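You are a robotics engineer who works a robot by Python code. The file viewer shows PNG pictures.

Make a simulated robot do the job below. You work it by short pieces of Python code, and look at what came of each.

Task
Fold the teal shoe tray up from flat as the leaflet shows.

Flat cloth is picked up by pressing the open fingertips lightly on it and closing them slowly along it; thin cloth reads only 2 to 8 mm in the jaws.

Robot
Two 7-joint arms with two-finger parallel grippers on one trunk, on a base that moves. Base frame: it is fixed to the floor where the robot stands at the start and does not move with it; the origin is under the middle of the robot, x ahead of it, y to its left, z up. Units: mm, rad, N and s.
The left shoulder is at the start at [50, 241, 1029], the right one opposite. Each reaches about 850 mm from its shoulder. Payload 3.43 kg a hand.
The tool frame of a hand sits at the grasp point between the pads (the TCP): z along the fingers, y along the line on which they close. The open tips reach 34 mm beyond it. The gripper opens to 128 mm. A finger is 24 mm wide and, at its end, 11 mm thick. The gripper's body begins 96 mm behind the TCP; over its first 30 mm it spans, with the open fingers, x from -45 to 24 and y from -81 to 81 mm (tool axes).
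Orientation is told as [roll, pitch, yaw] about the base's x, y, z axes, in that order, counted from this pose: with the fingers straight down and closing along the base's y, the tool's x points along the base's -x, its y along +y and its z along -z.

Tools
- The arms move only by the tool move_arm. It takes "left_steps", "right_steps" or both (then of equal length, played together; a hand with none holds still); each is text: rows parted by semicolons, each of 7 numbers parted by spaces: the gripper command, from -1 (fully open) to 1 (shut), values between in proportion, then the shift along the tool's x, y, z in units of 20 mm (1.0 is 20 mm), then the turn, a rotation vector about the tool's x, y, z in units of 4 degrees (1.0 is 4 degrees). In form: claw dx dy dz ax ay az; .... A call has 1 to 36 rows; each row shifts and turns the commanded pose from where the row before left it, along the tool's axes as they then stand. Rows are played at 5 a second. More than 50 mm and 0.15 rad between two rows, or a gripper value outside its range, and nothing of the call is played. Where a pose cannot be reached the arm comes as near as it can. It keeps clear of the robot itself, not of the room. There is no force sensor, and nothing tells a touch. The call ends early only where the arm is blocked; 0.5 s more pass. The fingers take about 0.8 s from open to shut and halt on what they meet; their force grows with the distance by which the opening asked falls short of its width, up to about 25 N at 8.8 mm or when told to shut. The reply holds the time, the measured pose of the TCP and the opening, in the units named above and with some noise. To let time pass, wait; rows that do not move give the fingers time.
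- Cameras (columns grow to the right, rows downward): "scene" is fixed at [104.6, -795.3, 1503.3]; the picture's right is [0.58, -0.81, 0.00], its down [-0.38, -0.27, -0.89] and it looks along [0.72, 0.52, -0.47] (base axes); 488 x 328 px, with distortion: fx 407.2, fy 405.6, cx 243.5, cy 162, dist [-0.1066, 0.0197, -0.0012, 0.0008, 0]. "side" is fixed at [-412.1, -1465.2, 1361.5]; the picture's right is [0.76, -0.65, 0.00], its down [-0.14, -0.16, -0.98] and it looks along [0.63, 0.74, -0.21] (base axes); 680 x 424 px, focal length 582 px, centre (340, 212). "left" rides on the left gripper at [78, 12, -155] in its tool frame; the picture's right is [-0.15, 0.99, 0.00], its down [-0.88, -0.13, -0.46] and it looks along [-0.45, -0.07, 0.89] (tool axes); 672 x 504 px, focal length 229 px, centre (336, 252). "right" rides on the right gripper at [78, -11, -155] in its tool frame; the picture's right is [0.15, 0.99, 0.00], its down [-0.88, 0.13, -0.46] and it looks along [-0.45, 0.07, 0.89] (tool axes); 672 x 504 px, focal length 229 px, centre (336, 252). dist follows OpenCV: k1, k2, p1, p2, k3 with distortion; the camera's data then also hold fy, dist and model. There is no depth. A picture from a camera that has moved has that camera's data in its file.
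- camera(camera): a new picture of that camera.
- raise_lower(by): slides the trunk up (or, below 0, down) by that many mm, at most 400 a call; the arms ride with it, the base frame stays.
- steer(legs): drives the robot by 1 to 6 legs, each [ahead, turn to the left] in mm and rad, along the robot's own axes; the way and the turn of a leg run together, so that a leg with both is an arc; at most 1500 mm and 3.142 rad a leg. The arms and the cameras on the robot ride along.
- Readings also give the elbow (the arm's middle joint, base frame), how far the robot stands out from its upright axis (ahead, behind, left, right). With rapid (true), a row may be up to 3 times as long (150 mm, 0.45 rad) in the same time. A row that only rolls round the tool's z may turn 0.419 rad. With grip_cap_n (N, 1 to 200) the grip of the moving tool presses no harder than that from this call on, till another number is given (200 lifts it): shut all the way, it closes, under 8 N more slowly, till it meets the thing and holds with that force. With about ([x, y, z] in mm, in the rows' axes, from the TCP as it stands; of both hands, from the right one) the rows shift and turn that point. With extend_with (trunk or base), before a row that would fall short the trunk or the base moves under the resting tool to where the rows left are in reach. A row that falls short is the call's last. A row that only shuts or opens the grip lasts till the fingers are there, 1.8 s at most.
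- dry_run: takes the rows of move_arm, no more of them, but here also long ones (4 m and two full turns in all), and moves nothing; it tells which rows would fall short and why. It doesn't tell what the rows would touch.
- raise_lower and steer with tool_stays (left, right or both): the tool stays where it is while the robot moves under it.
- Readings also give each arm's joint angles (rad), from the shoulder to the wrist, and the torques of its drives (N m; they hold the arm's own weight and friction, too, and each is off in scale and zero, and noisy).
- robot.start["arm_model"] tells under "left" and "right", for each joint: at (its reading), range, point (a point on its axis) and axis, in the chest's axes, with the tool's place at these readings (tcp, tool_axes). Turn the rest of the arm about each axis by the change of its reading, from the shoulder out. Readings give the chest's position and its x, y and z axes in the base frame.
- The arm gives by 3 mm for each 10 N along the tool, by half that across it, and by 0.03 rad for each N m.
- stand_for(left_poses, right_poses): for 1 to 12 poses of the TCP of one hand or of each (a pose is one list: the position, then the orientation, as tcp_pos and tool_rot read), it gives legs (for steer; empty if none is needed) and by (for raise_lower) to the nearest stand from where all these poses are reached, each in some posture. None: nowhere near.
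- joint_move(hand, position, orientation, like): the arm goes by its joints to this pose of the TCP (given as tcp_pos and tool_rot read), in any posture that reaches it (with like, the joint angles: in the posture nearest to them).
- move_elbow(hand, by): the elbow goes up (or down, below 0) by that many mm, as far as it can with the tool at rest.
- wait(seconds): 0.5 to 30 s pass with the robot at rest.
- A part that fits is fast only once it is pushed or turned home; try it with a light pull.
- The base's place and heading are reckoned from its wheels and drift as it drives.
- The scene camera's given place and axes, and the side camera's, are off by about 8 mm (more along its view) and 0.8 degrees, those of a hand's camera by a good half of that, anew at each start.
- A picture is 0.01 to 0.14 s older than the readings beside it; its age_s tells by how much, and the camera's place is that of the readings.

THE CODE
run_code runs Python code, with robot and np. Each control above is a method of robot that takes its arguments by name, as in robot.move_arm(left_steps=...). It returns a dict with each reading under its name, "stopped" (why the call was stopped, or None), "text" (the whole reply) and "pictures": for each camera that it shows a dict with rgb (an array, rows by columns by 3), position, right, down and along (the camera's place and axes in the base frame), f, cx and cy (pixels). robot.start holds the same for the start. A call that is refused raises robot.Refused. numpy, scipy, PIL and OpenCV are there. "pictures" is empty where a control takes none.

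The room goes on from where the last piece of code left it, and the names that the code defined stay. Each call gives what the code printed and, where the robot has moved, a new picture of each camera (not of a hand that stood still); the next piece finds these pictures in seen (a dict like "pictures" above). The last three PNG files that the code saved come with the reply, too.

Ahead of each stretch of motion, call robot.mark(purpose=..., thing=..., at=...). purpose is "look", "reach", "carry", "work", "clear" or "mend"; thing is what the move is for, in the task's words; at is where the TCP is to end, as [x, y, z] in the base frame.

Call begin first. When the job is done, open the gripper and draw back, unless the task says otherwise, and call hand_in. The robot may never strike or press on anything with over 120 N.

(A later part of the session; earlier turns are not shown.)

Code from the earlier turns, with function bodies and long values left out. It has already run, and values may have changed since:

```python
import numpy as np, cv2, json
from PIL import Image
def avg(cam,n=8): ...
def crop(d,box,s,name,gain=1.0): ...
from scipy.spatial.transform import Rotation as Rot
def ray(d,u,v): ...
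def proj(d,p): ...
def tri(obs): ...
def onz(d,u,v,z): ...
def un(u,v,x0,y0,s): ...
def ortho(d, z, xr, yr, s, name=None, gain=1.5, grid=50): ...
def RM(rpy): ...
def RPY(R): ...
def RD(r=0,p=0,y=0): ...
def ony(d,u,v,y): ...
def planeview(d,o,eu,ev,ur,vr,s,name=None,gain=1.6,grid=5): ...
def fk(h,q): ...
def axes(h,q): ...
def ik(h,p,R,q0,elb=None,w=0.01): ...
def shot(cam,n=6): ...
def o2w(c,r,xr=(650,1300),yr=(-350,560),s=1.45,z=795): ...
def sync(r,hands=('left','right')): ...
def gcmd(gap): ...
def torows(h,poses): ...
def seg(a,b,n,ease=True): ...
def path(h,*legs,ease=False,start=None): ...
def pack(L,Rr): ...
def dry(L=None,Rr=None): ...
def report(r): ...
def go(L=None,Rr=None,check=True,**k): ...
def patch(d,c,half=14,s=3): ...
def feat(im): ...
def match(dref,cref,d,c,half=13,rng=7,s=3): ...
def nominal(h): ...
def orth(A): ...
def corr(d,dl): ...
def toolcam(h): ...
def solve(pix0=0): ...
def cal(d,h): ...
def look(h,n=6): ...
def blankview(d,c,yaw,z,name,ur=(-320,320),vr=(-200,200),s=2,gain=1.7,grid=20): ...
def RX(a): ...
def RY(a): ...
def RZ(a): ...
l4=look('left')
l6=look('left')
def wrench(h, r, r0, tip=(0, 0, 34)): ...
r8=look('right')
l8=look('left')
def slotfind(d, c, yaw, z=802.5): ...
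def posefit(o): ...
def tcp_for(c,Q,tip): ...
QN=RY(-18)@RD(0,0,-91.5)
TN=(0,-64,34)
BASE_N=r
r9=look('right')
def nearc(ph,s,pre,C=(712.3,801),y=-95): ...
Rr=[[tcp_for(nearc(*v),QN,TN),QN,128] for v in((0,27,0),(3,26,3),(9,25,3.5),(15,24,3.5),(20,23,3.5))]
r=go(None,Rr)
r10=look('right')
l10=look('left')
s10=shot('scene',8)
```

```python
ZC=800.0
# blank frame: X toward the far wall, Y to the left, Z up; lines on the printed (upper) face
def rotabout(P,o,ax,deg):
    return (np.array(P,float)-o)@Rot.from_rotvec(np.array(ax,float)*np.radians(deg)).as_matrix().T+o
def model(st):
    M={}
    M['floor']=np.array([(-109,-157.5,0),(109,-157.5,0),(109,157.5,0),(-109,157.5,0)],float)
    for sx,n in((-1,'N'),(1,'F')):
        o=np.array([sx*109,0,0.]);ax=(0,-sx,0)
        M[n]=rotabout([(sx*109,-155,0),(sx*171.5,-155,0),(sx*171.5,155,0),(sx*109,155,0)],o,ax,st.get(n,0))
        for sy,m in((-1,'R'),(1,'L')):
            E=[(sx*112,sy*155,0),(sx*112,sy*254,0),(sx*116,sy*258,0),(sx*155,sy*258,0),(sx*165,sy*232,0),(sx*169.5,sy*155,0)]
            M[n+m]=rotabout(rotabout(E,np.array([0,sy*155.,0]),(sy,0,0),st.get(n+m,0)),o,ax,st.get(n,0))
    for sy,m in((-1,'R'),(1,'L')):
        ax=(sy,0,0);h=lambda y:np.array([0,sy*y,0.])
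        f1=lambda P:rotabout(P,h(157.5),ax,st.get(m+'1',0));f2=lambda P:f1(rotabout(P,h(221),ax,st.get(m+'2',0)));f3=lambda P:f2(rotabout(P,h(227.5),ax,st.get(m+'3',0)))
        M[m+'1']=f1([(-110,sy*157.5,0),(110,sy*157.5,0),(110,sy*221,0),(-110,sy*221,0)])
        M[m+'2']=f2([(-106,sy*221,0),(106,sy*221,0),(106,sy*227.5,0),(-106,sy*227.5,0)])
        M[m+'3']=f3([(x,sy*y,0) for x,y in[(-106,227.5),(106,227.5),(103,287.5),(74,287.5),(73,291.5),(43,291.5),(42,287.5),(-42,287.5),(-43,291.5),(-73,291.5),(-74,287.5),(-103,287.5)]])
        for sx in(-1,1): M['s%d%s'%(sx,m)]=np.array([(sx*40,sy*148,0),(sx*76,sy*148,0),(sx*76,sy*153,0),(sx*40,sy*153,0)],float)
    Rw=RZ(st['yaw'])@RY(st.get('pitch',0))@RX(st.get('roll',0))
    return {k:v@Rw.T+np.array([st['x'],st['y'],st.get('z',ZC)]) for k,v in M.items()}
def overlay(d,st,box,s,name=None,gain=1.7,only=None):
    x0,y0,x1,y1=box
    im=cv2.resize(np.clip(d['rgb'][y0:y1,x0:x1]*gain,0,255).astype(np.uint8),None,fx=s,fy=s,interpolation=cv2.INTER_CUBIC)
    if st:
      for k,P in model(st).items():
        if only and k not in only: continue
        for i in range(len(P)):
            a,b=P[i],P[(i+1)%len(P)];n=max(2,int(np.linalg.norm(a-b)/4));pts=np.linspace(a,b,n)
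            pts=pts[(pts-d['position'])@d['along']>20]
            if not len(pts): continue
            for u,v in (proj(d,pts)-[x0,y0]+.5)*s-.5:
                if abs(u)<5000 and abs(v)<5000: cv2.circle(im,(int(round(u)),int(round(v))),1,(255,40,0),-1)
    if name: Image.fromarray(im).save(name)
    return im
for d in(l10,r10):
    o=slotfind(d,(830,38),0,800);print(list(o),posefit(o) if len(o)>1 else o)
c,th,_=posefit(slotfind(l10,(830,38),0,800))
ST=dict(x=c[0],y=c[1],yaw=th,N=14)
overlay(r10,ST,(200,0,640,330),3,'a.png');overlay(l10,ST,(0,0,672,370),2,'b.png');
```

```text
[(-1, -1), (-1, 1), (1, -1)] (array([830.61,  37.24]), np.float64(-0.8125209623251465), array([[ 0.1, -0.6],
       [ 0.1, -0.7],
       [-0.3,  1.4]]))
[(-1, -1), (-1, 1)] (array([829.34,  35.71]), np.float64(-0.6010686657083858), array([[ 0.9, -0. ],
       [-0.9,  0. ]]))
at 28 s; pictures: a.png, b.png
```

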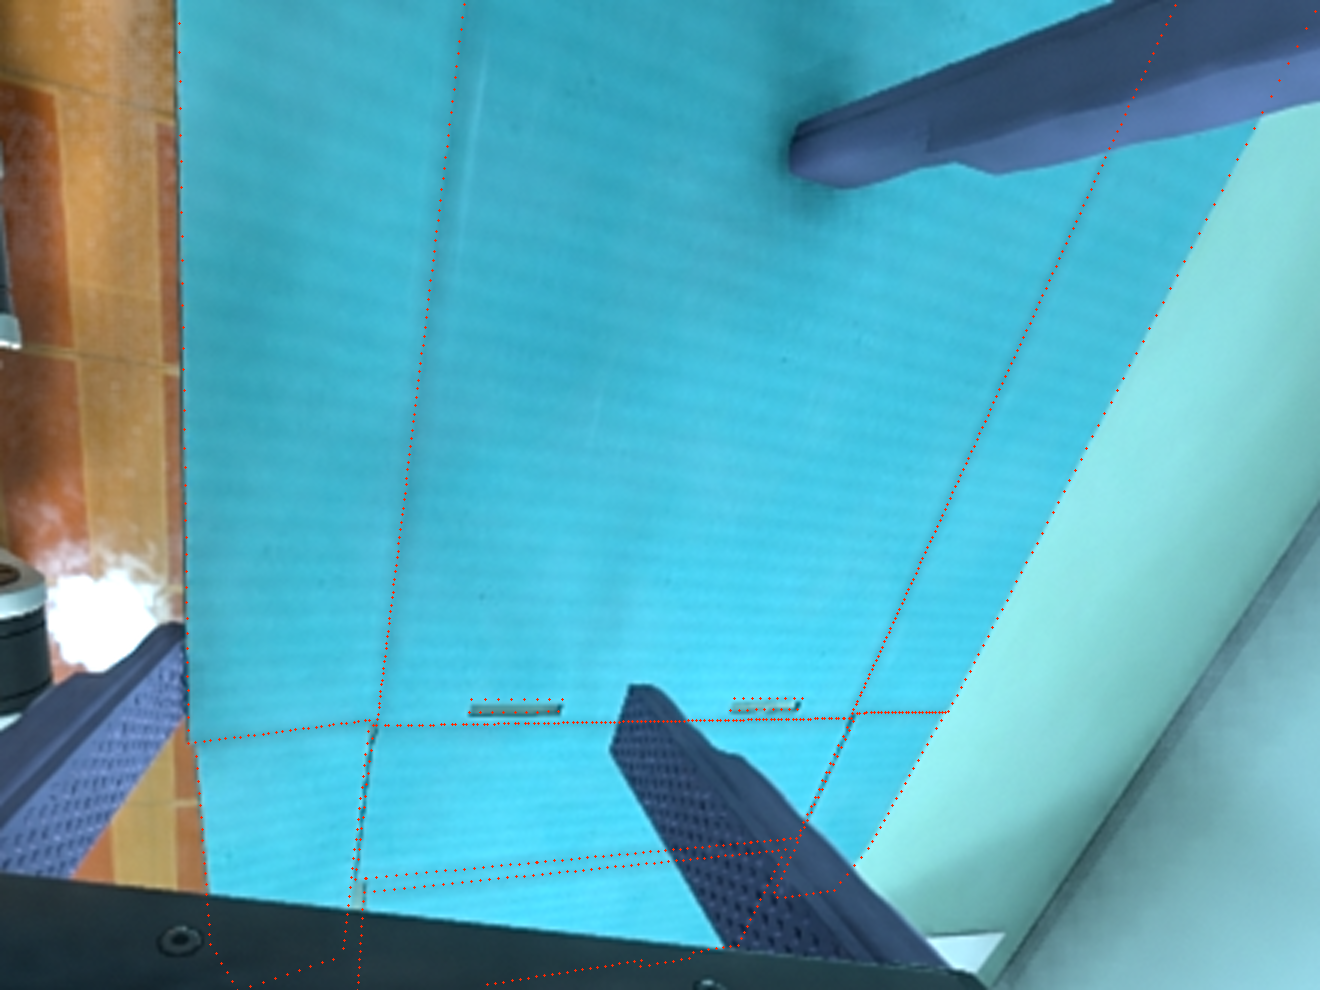

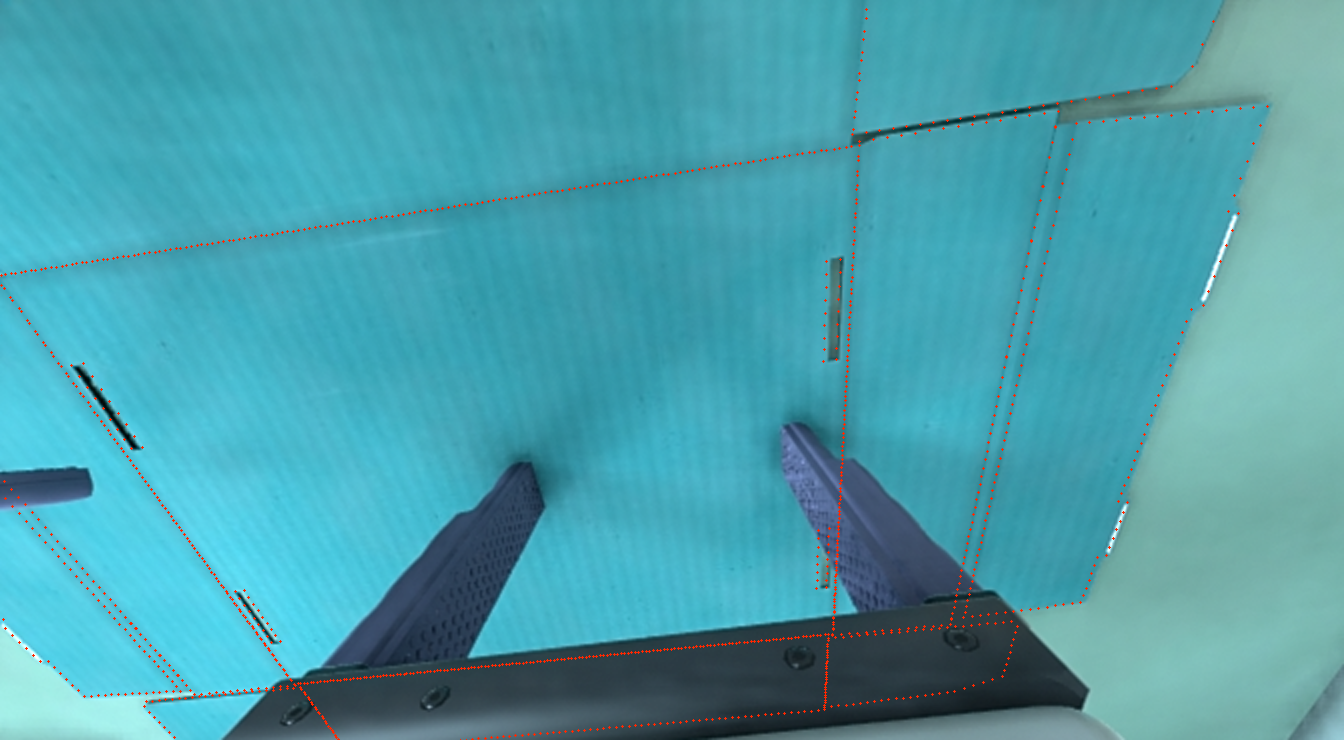

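```python
CN=(719.5,801)
robot.mark(purpose='work',thing='near long wall of the teal shoe tray',at=list(tcp_for(nearc(50,18,2,CN),QN,TN)))
Rr=[[tcp_for(nearc(*v,CN),QN,TN),QN,128] for v in((20,16.5,2),(28,17.5,2.5),(36,18,2.5),(44,18,2.5),(50,18,2))]
r=go(None,Rr)
print(wrench('right',r,BASE_N,(0,-64,16)))
r11=look('right');l11=look('left')
c,th,_=posefit(slotfind(l11,(830,38),0,800));print(c,th)
ST=dict(x=c[0],y=c[1],yaw=th,N=50)
overlay(r11,ST,(200,0,640,330),3,'a.png');
```

```text
t 29.3 stopped None chest [417.8, -93.4, 1186.3]
left [829.  113.  837.8] rpy [ 0.  -0.7  1.2] meas-cmd [ 2.5 -1.  14.8] [ 0.  -0.7  1.2] gap 109.6 elbow [678.9, 369.7, 1123.0]
   q [1.264, 0.871, -1.58, 1.948, -1.854, 1.414, -2.007] tau [2.22, 0.87, -1.47, 1.3, 0.57, 0.32, -0.46]
right [732.8 -99.6 882.5] rpy [ 17.4   0.1 -90.8] meas-cmd [-4.3 -2.9 -0.5] [-0.4  0.6  0.7] gap 127.9 elbow [756.5, -307.9, 1299.2]
   q [1.977, -0.033, -2.142, 2.18, -1.831, 1.045, 0.684] tau [12.52, 3.23, 4.31, -6.0, -2.15, 0.65, 0.27]
[-8.99 -5.33  0.65]
[833.32  36.93] 0.13229664058537025
at 29 s; pictures: scene, right, side, a.png
```

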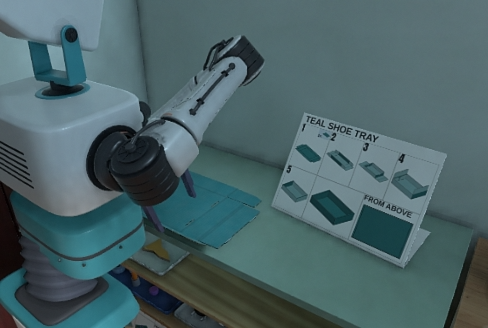

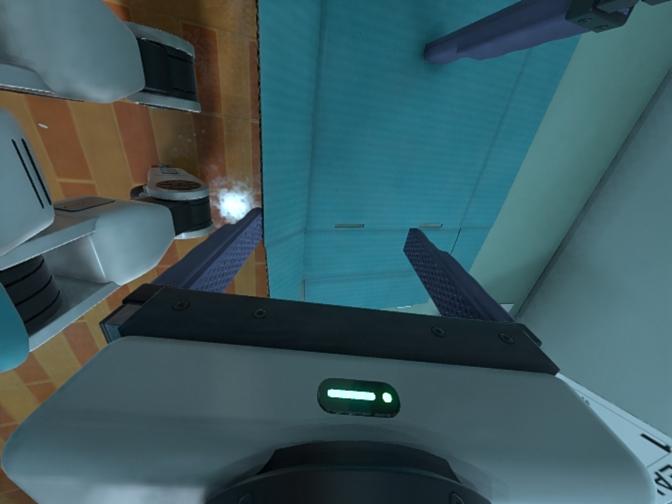

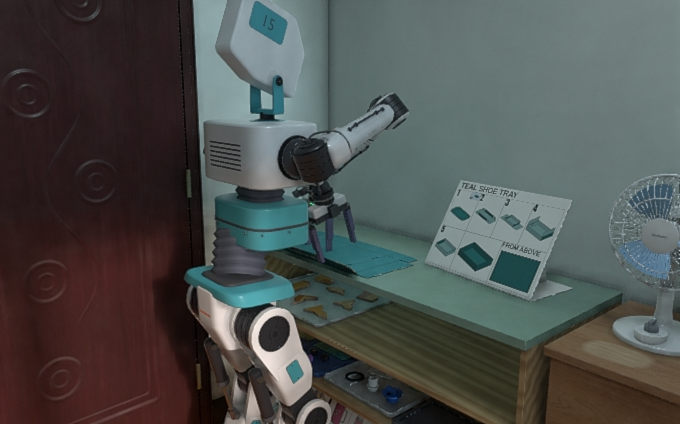

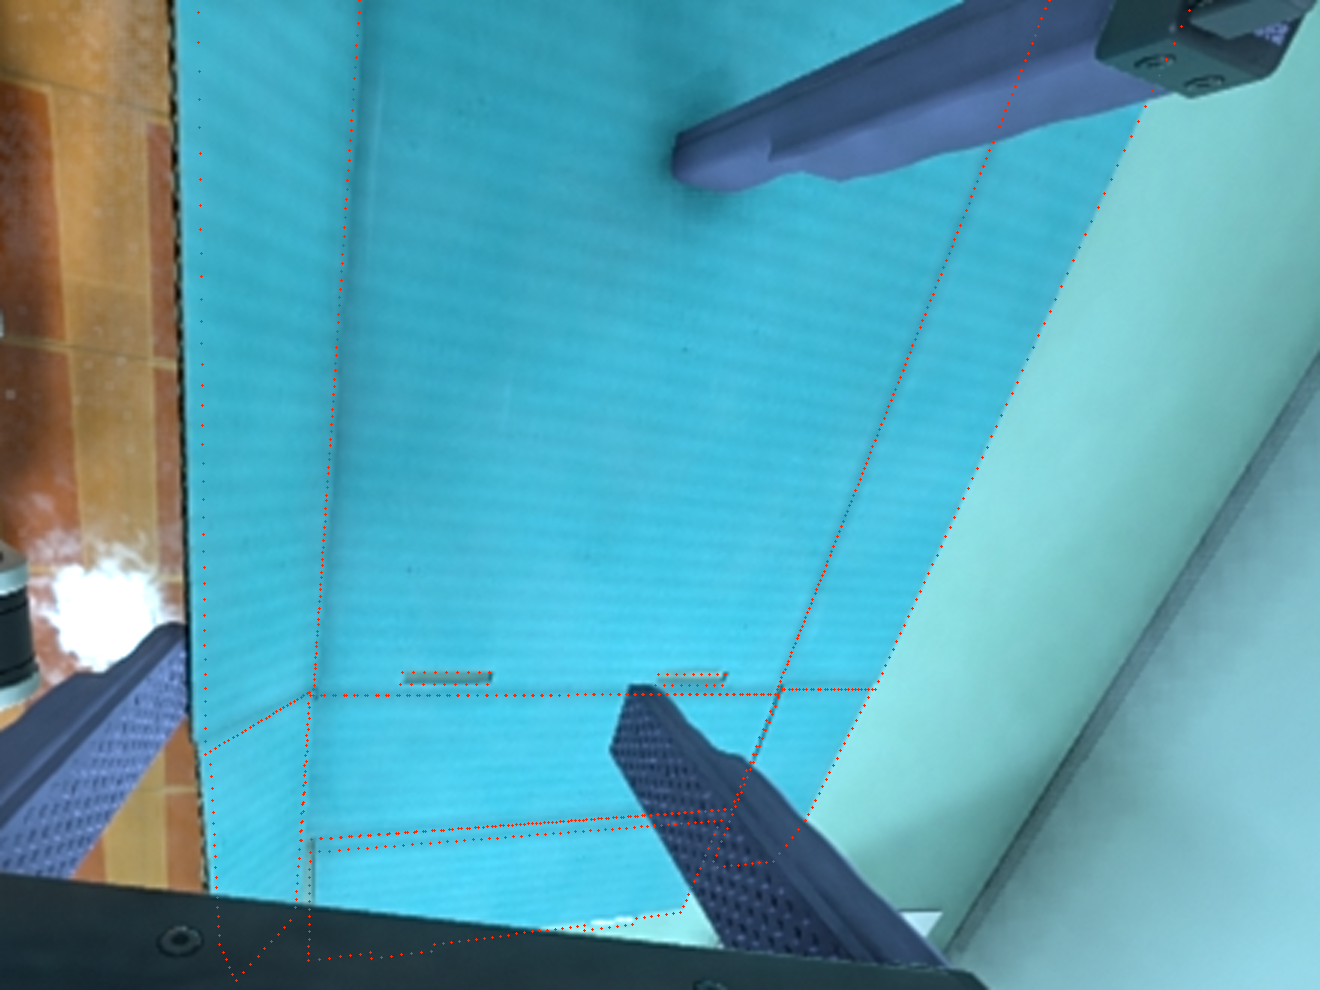

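```python
CN=(725,800)
def nearo(ph,rad,pre,C,y=-96):
    a=np.radians(ph);u=np.array([-np.cos(a),np.sin(a)]);n=np.array([np.sin(a),np.cos(a)])
    E=np.array(C)+rad*u+(pre-2)*n
    return np.array([E[0],y,E[1]-1])
pts=[nearc(52,12.5,4.5,CN,-96),nearc(62,12.5,4.5,CN,-96),nearo(72,51,5,CN),nearo(82,52,5,CN),nearo(92,53,5,CN),nearo(102,53,5,CN),nearo(109,53,5,CN),nearo(112,53,5,CN)]
print(np.array(pts))
robot.mark(purpose='work',thing='near long wall of the teal shoe tray',at=list(tcp_for(pts[-1],QN,TN)))
r=go(None,[[tcp_for(p,QN,TN),QN,128] for p in pts])
print(wrench('right',r,BASE_N,(0,-64,34)))
r12=look('right');l12=look('left')
c,th,_=posefit(slotfind(l12,(833,38),0,800));print(c,th)
ST=dict(x=c[0],y=c[1],yaw=th,N=112)
overlay(r12,ST,(200,0,640,330),3,'a.png');overlay(l12,ST,(0,0,672,370),2,'b.png');
```

```text
[[694.66 -96.   837.25]
 [703.8  -96.   843.19]
 [712.09 -96.   848.43]
 [720.73 -96.   850.91]
 [729.85 -96.   851.86]
 [738.95 -96.   850.22]
 [745.09 -96.   848.14]
 [747.64 -96.   847.02]]
t 31.3 stopped None chest [417.8, -93.2, 1186.4]
left [829.1 113.  837.8] rpy [ 0.  -0.7  1.2] meas-cmd [ 2.6 -1.  14.8] [ 0.  -0.7  1.2] gap 109.6 elbow [678.9, 369.7, 1123.0]
   q [1.264, 0.871, -1.58, 1.948, -1.855, 1.414, -2.007] tau [2.21, 1.31, -1.38, 1.37, 0.61, 0.3, -0.48]
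right [795.3 -98.2 901.6] rpy [ 17.2   0.2 -91. ] meas-cmd [-2.7 -0.5  2.5] [-0.2  0.8  0.4] gap 127.9 elbow [753.5, -336.5, 1307.2]
   q [1.997, 0.052, -2.15, 2.03, -1.723, 1.002, 0.421] tau [11.94, 2.9, 3.26, -5.01, -1.67, 0.33, 0.22]
[-7.29 -2.86  1.6 ]
[832.91  36.99] 0.20899108717140127
at 31 s; pictures: scene, right, side, a.png, b.png
```

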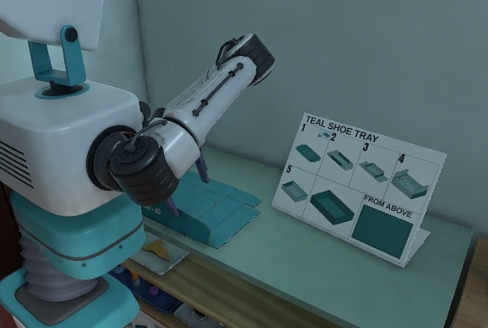

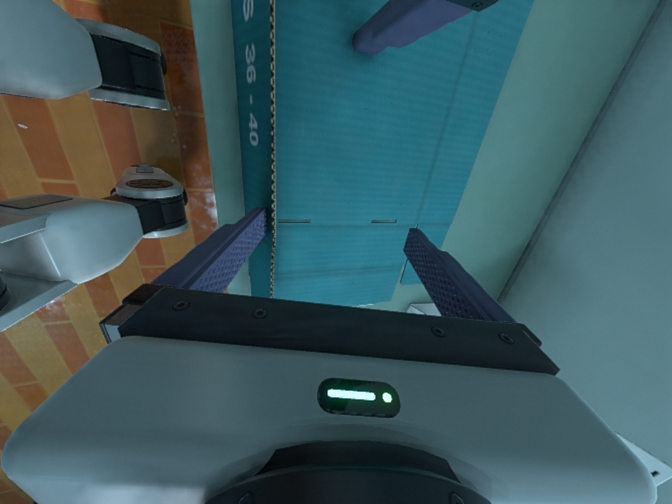

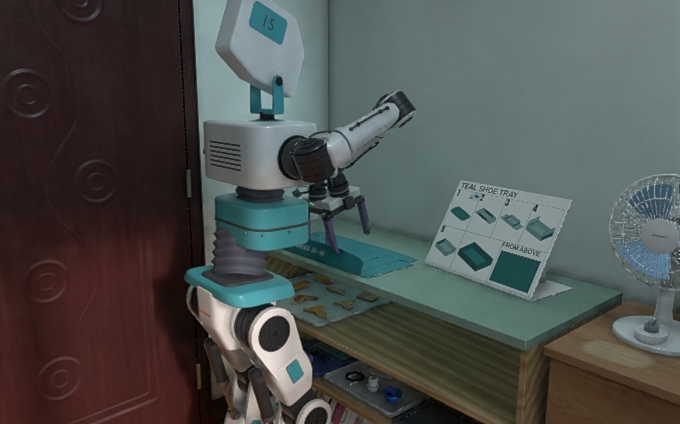

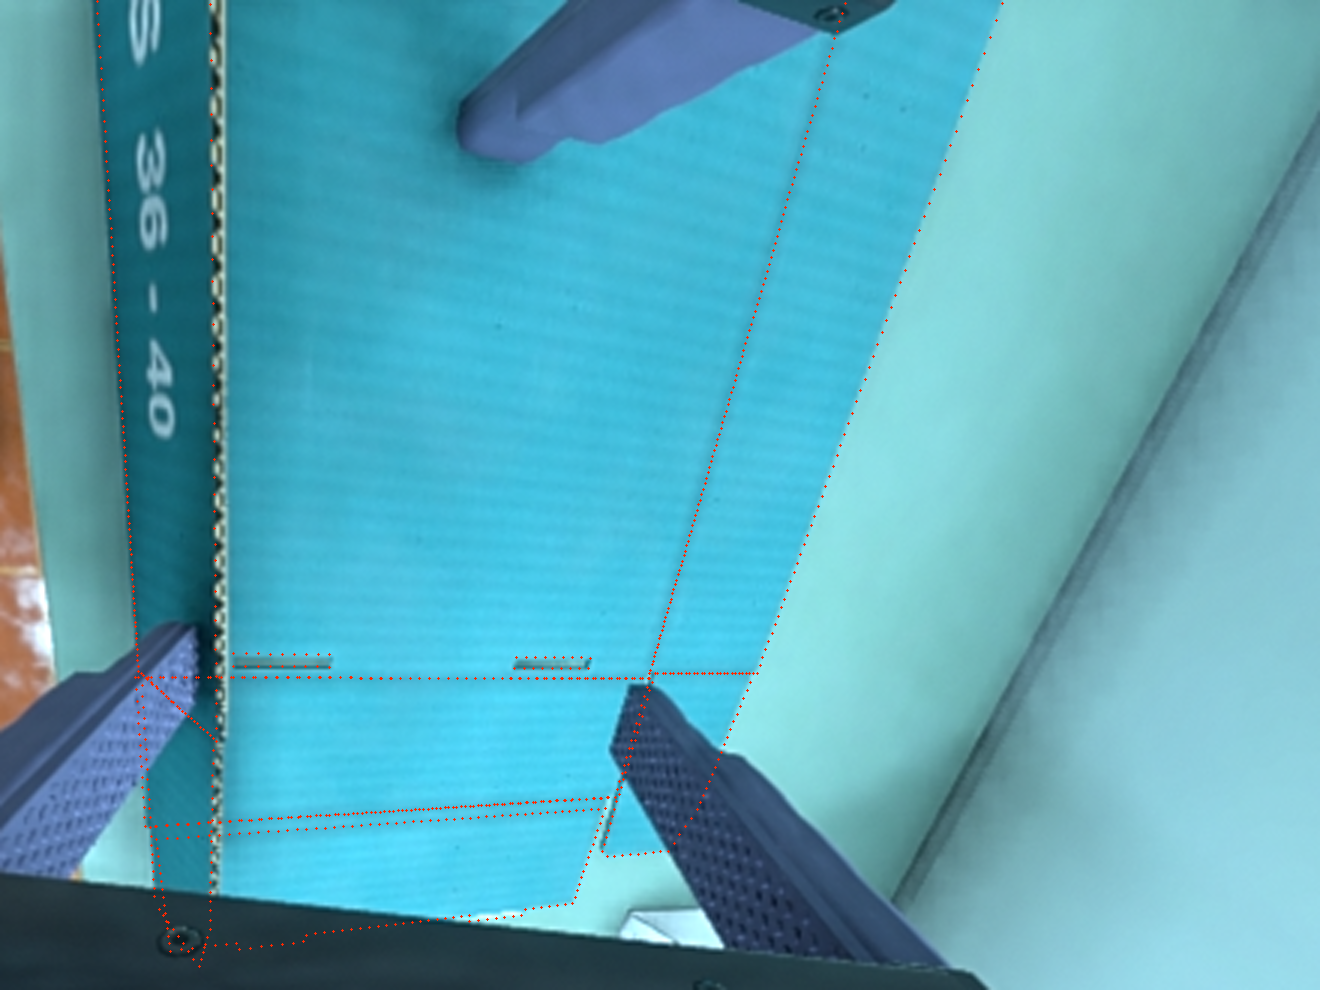

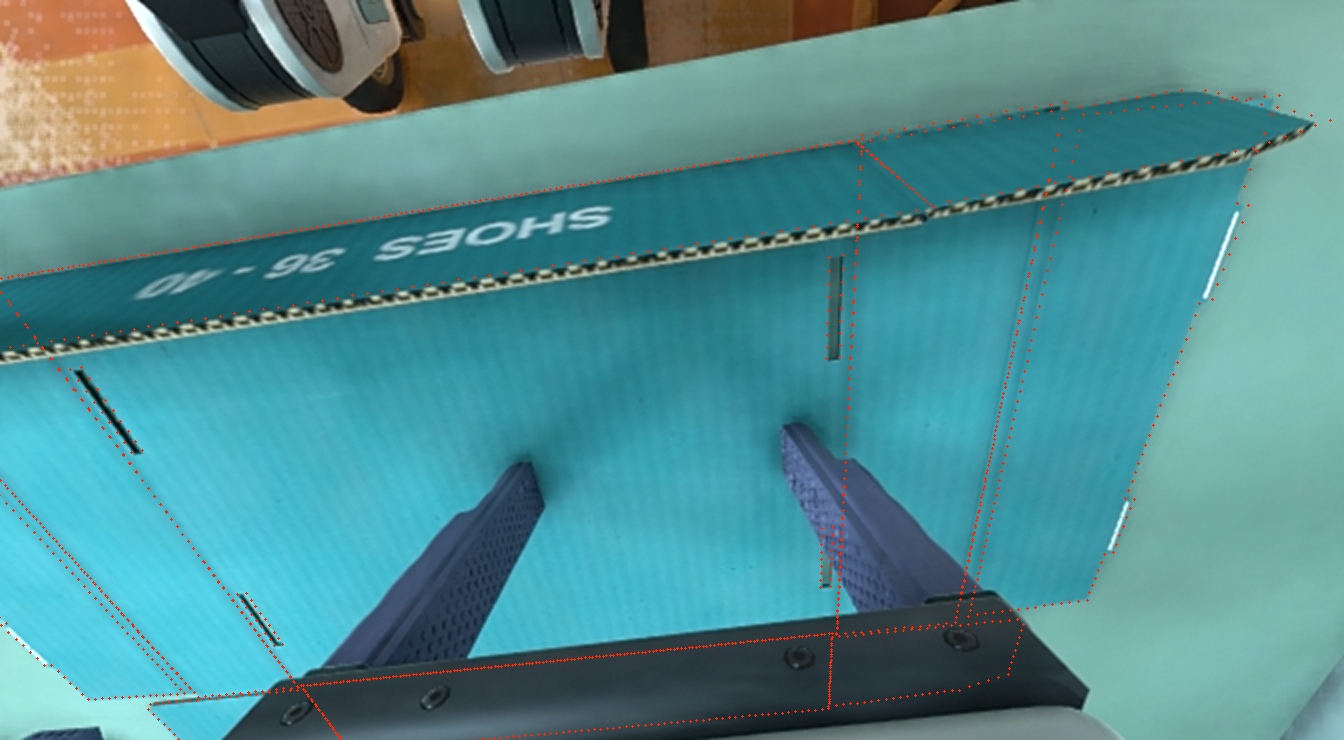

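```python
pts=[nearo(103,53,2,CN),nearo(92,53,0,CN),nearo(80,54,-2,CN)]
robot.mark(purpose='clear',thing='near long wall of the teal shoe tray',at=list(tcp_for(pts[-1],QN,TN)))
r=go(None,[[tcp_for(p,QN,TN),QN,128] for p in pts])
print(wrench('right',r,BASE_N,(0,-64,34)))
r13=look('right');l13=look('left')
c,th,_=posefit(slotfind(l13,(833,38),0,800));print(c,th)
ST=dict(x=c[0],y=c[1],yaw=th,N=90)
overlay(r13,ST,(200,0,640,330),3,'a.png');overlay(l13,ST,(0,0,672,370),2,'b.png');
```

```text
t 32.3 stopped None chest [418.2, -93.1, 1186.3]
left [829.1 113.  837.8] rpy [ 0.  -0.6  1.2] meas-cmd [ 2.6 -1.  14.8] [ 0.  -0.6  1.2] gap 109.6 elbow [678.9, 369.7, 1123.0]
   q [1.264, 0.871, -1.58, 1.948, -1.854, 1.415, -2.007] tau [2.09, 1.6, -1.41, 1.12, 0.48, 0.21, -0.48]
right [761.8 -97.7 904.5] rpy [ 18.3   0.6 -91.3] meas-cmd [-0.2 -0.   0.9] [ 0.1 -0.3  0.2] gap 127.9 elbow [753.1, -327.0, 1311.0]
   q [2.016, 0.024, -2.119, 2.135, -1.765, 1.04, 0.569] tau [11.47, 2.3, 4.11, -2.91, -0.65, 0.36, 0.02]
[-2.45 -1.12 -3.3 ]
[833.46  36.94] 0.13016415162658204
at 32 s; pictures: scene, right, side, a.png, b.png
```

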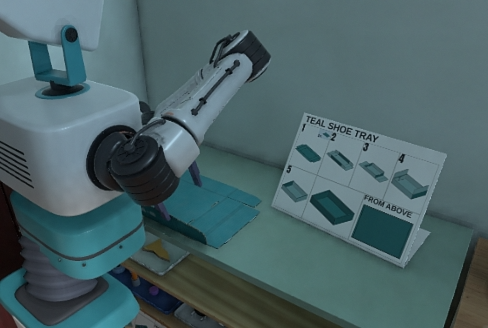

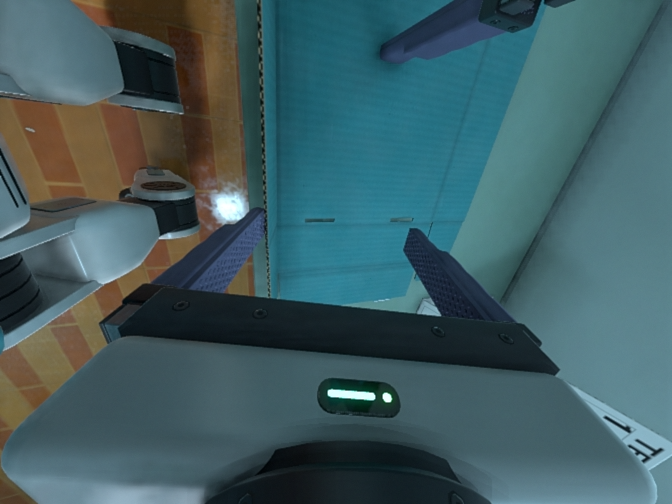

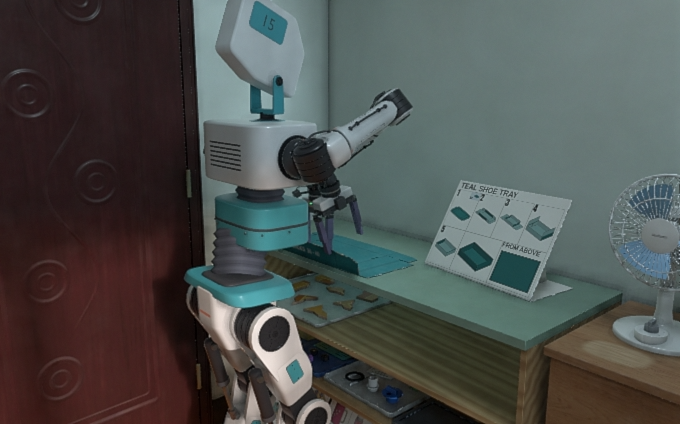

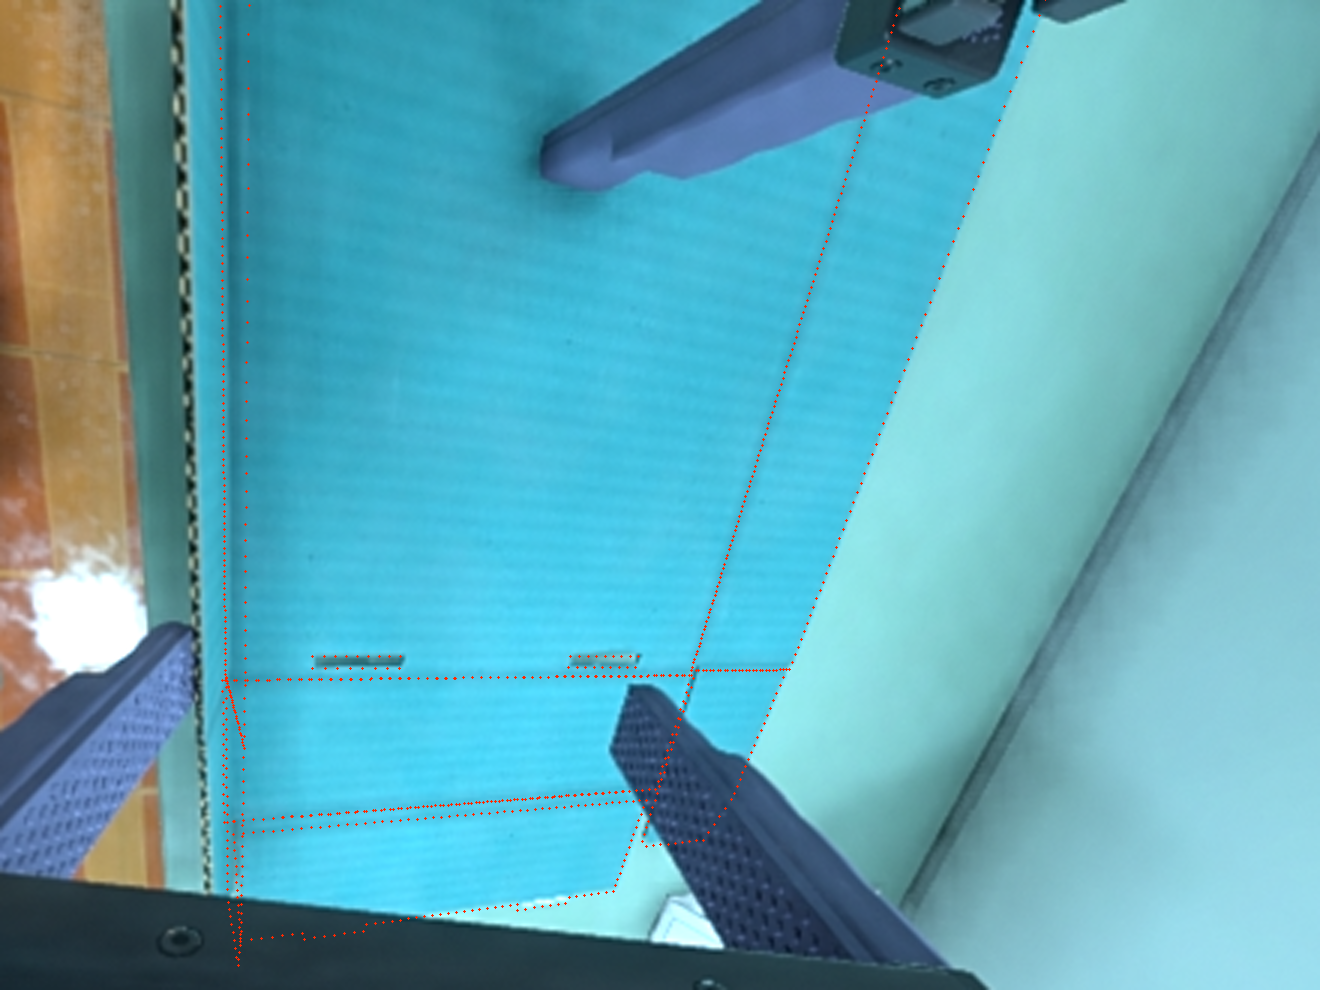

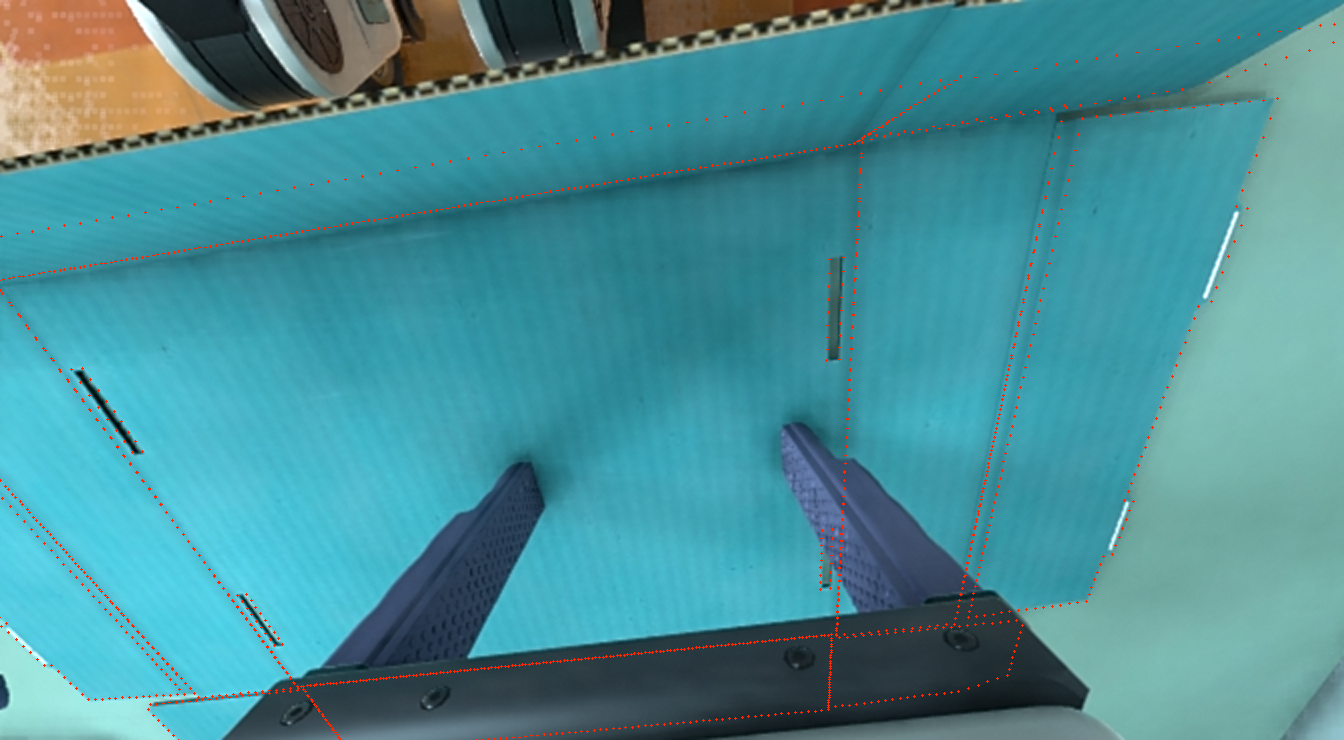

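```python
pts=[nearo(ph,rad,pre,CN) for ph,rad,pre in((92,53,2),(105,53,4),(118,53,4.5),(130,53,4.5),(141,53,4),(150,53,4),(150,53,4))]
robot.mark(purpose='work',thing='near long wall of the teal shoe tray',at=list(tcp_for(pts[-1],QN,TN)))
r=go(None,[[tcp_for(p,QN,TN),QN,128] for p in pts])
print(wrench('right',r,BASE_N,(0,-64,34)))
r14=look('right');l14=look('left')
ST['N']=150
overlay(l14,ST,(0,0,672,370),2,'a.png');
pts=[nearo(ph,rad,pre,CN) for ph,rad,pre in((135,53,2),(117,53,0),(98,53,-1),(80,54,-3))]
robot.mark(purpose='clear',thing='near long wall of the teal shoe tray',at=list(tcp_for(pts[-1],QN,TN)))
r=go(None,[[tcp_for(p,QN,TN),QN,128] for p in pts])
print(wrench('right',r,BASE_N,(0,-64,34)))
r15=look('right');l15=look('left')
ST['N']=90
overlay(l15,ST,(0,0,672,370),2,'b.png');
```

```text
t 34.0 stopped None chest [416.6, -92.9, 1188.8]
left [829.  113.  837.9] rpy [-0.1 -0.8  1.3] meas-cmd [ 2.5 -1.  14.9] [-0.  -0.8  1.3] gap 109.5 elbow [679.5, 369.7, 1123.8]
   q [1.262, 0.869, -1.581, 1.944, -1.859, 1.41, -2.009] tau [2.16, 0.69, -1.68, 1.66, 0.85, 0.49, -0.44]
right [817.5 -98.2 884. ] rpy [ 16.1   0.6 -90.9] meas-cmd [-4.7 -0.5  8.1] [0.1 1.9 0.6] gap 127.9 elbow [760.1, -338.9, 1286.7]
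   q [1.936, 0.058, -2.18, 1.929, -1.716, 0.97, 0.325] tau [8.88, 0.67, 0.68, -3.59, -1.6, -0.18, 0.26]
[-7.15 -3.9  14.37]
t 35.6 stopped None chest [418.8, -91.4, 1188.3]
left [829.1 113.  837.8] rpy [ 0.  -0.6  1.3] meas-cmd [ 2.6 -1.  14.8] [ 0.  -0.6  1.3] gap 109.5 elbow [679.0, 370.7, 1123.1]
   q [1.262, 0.869, -1.581, 1.946, -1.857, 1.412, -2.007] tau [2.08, 1.65, -1.39, 1.39, 0.55, 0.17, -0.49]
right [762.  -98.  905.8] rpy [ 18.3   0.6 -91.4] meas-cmd [ 1.  -0.3  2.4] [ 0.1 -0.3  0. ] gap 127.9 elbow [749.9, -329.6, 1315.1]
   q [2.016, 0.023, -2.121, 2.136, -1.772, 1.038, 0.578] tau [10.41, 1.88, 3.79, -2.56, -0.16, 0.28, -0.08]
[-0.79 -0.35 -2.34]
at 36 s; pictures: scene, side, a.png, b.png
```

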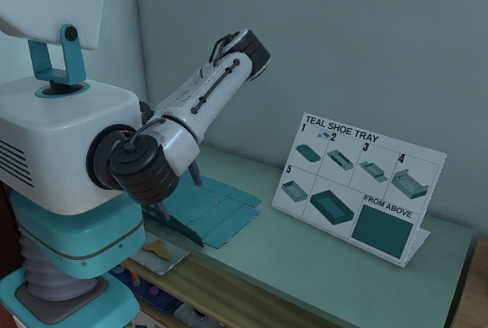

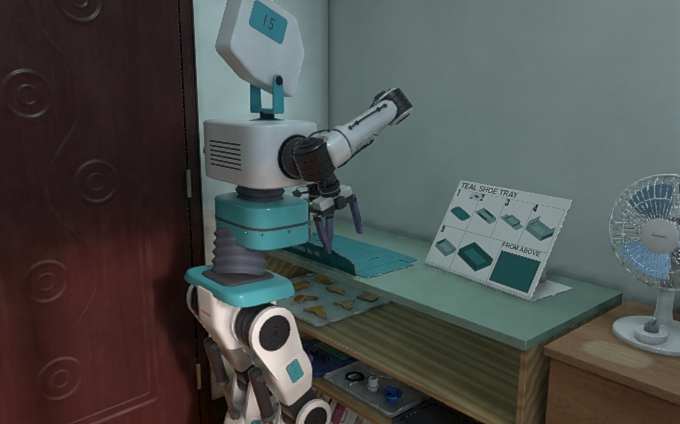

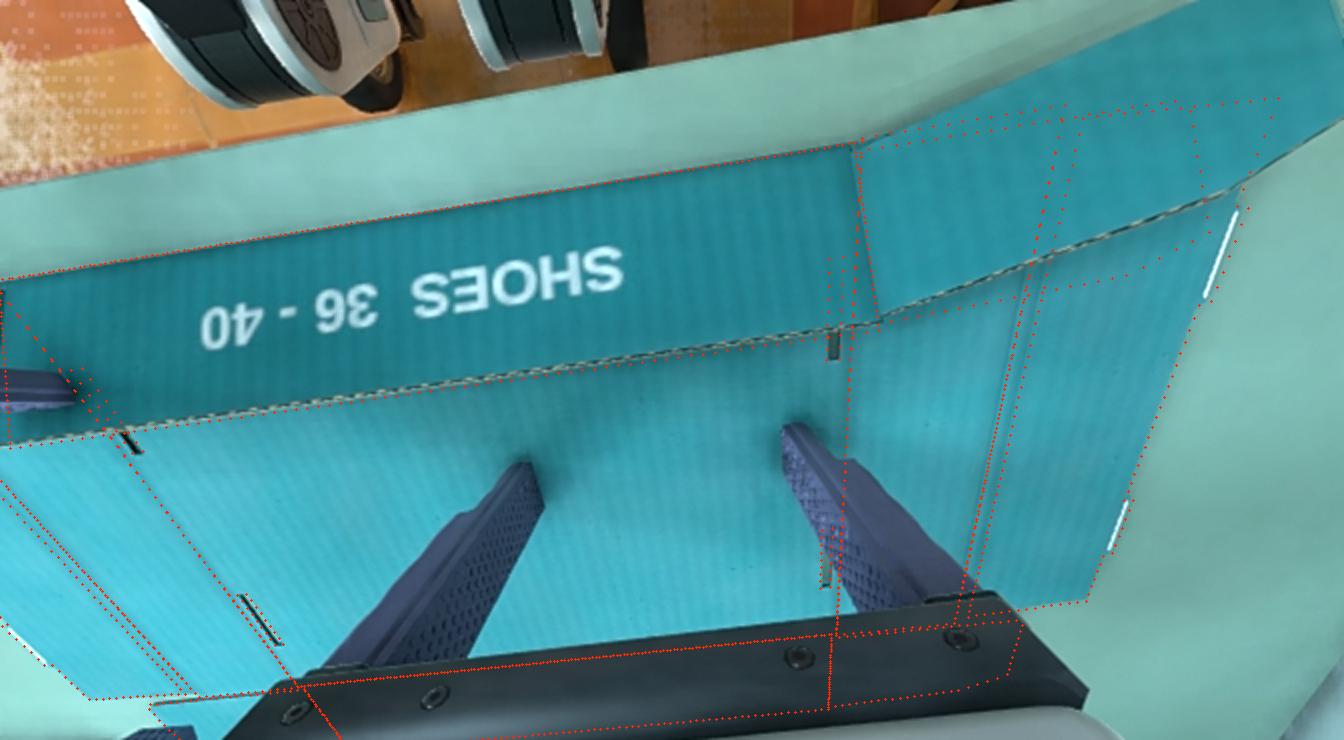

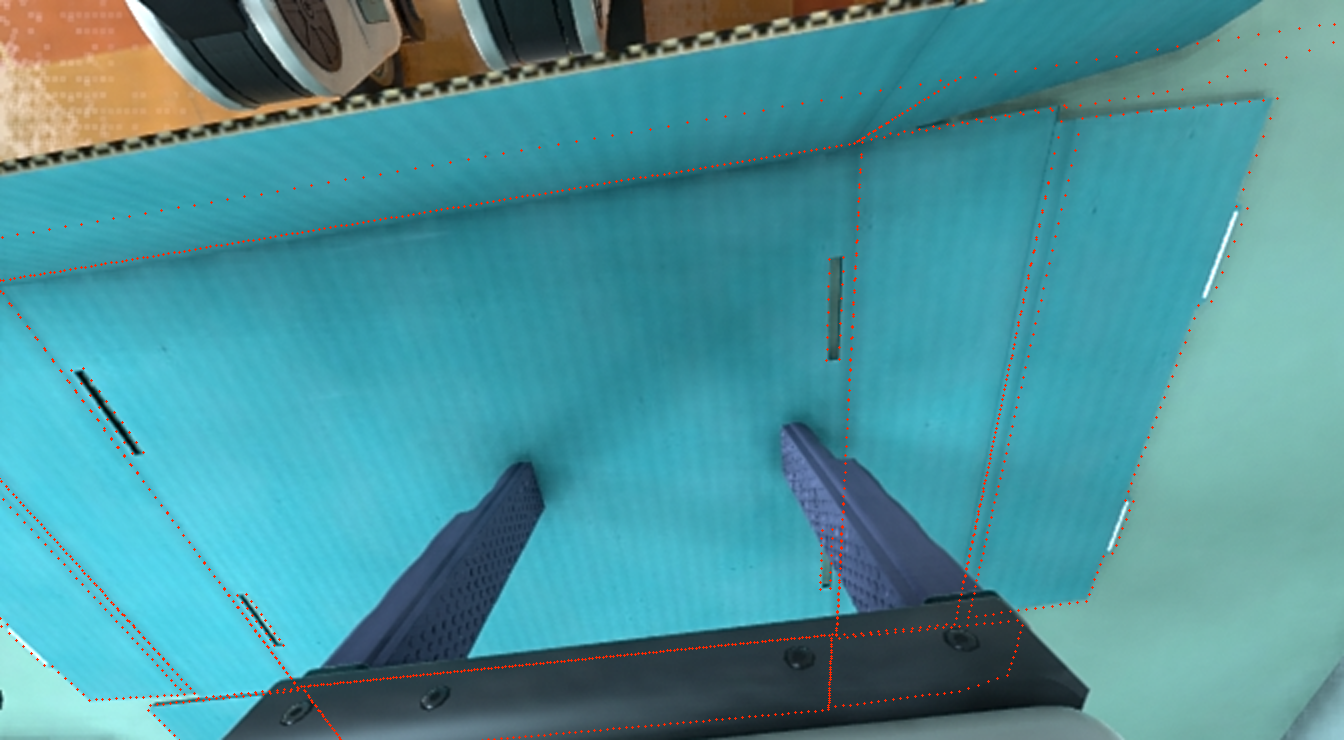

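```python
crop(r15,(220,160,320,280),8,'a.png',1.8)
TF=(0,64,34)
def QF(lean,yaw=-90): return RY(lean)@RD(0,0,yaw)
Rr=path('right',(tcp_for((702,-96,880),QN,TN),QN,128,2),(tcp_for((745,-96,884),QF(-14),TN),QF(-14),128,2),((942,-97,885),QF(2.5),128,6),(tcp_for((1012,-45,825),QF(2.5),TF),None,128,4),(tcp_for((1012,-40,806),QF(2.5),TF),None,128,2),(tcp_for((1012,-40,798.7),QF(2.5),TF),None,128,2))
L=path('left',((828,113.5,845),None,110,2),((826,113,905),None,110,3),((800,108,914),None,115,2),((690,-8,910),None,128,6),((683,-15,885),None,128,2),((683,-15,826),None,128,4))
print(len(L),len(Rr));dry(L,Rr)
```

```text
19 18
every row is in reach
at 36 s; pictures: scene, side, a.png
```

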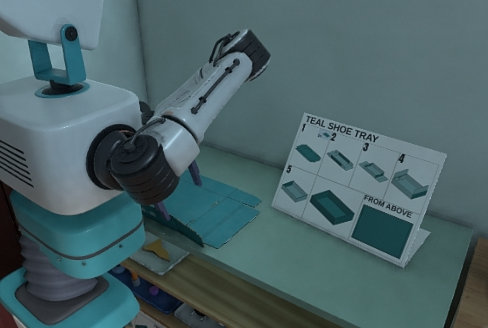

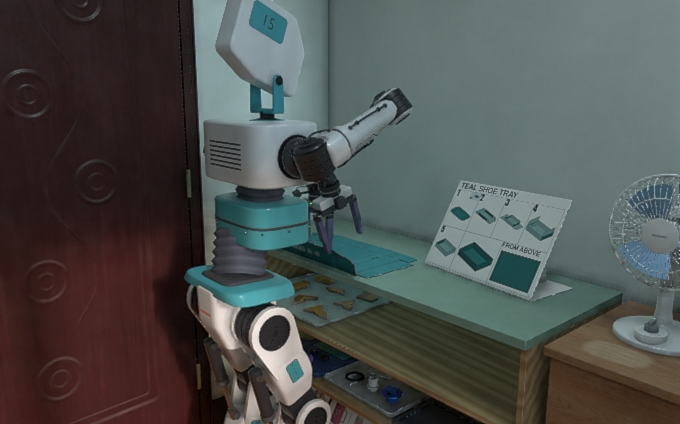

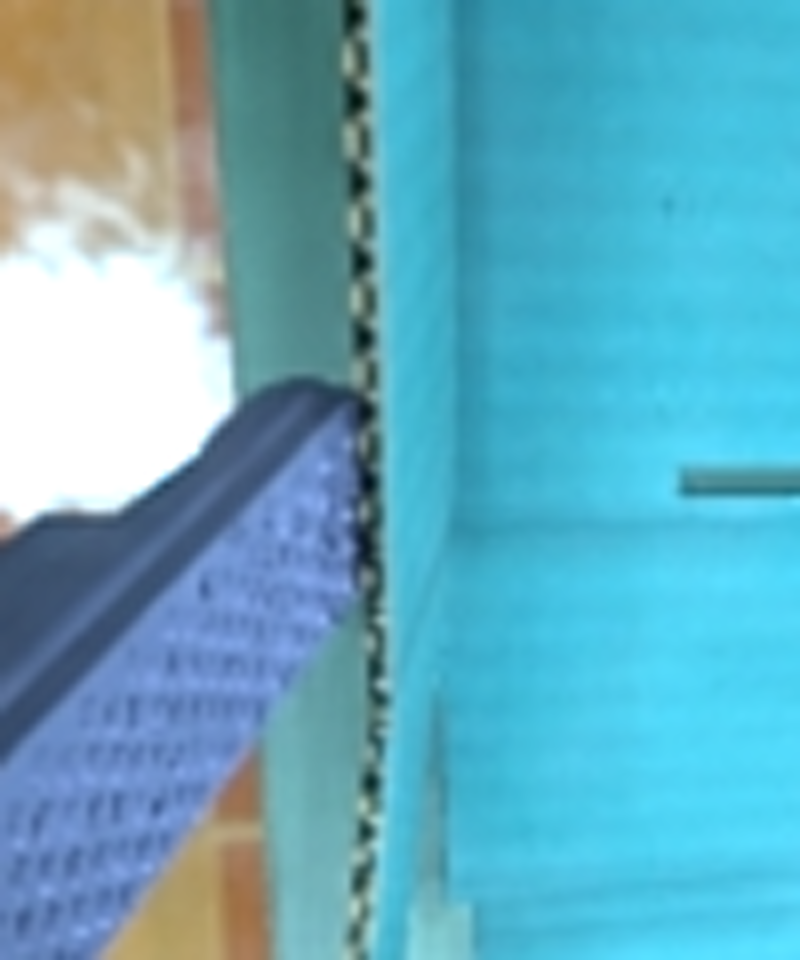

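```python
robot.mark(purpose='reach',thing='far long wall of the teal shoe tray',at=list(Rr[-1][0]))
r=go(L[:13],Rr)
r16=look('right');l16=look('left')
o=slotfind(r16,(833,38),0,800);print(o)
overlay(l16,dict(ST,N=75),(0,0,672,370),2,'a.png');overlay(r16,dict(ST,N=75),(0,0,672,370),2,'b.png');
print(r['right_tcp_pos']+RM(r['right_tool_rot'])@np.array(TF))
```

```text
t 40.1 stopped None chest [418.5, -91.8, 1190.1]
left [688.8  -6.4 912. ] rpy [ 0.   0.  -0.1] meas-cmd [-1.2  1.6  2. ] [ 0.   0.  -0.1] gap 126.0 elbow [743.3, 286.3, 1132.5]
   q [1.356, 0.543, -1.546, 2.356, -1.763, 1.639, -1.328] tau [9.89, 0.3, 5.07, 1.4, -0.01, 0.07, 0.05]
right [949.1 -40.8 837.1] rpy [ -2.3   0.2 -89.7] meas-cmd [-0.4 -0.8  1.6] [ 0.2 -0.2  0.3] gap 127.8 elbow [764.6, -252.7, 1161.5]
   q [1.511, -0.22, -2.018, 0.723, -1.239, 1.267, -0.691] tau [14.82, 1.06, 1.87, -2.96, -0.22, 0.35, 0.1]
{(-1, 1): array([ 892.01, -113.42,  800.  ])}
[1011.69  -40.29  800.57]
at 40 s; pictures: scene, right, left, side, a.png, b.png
```

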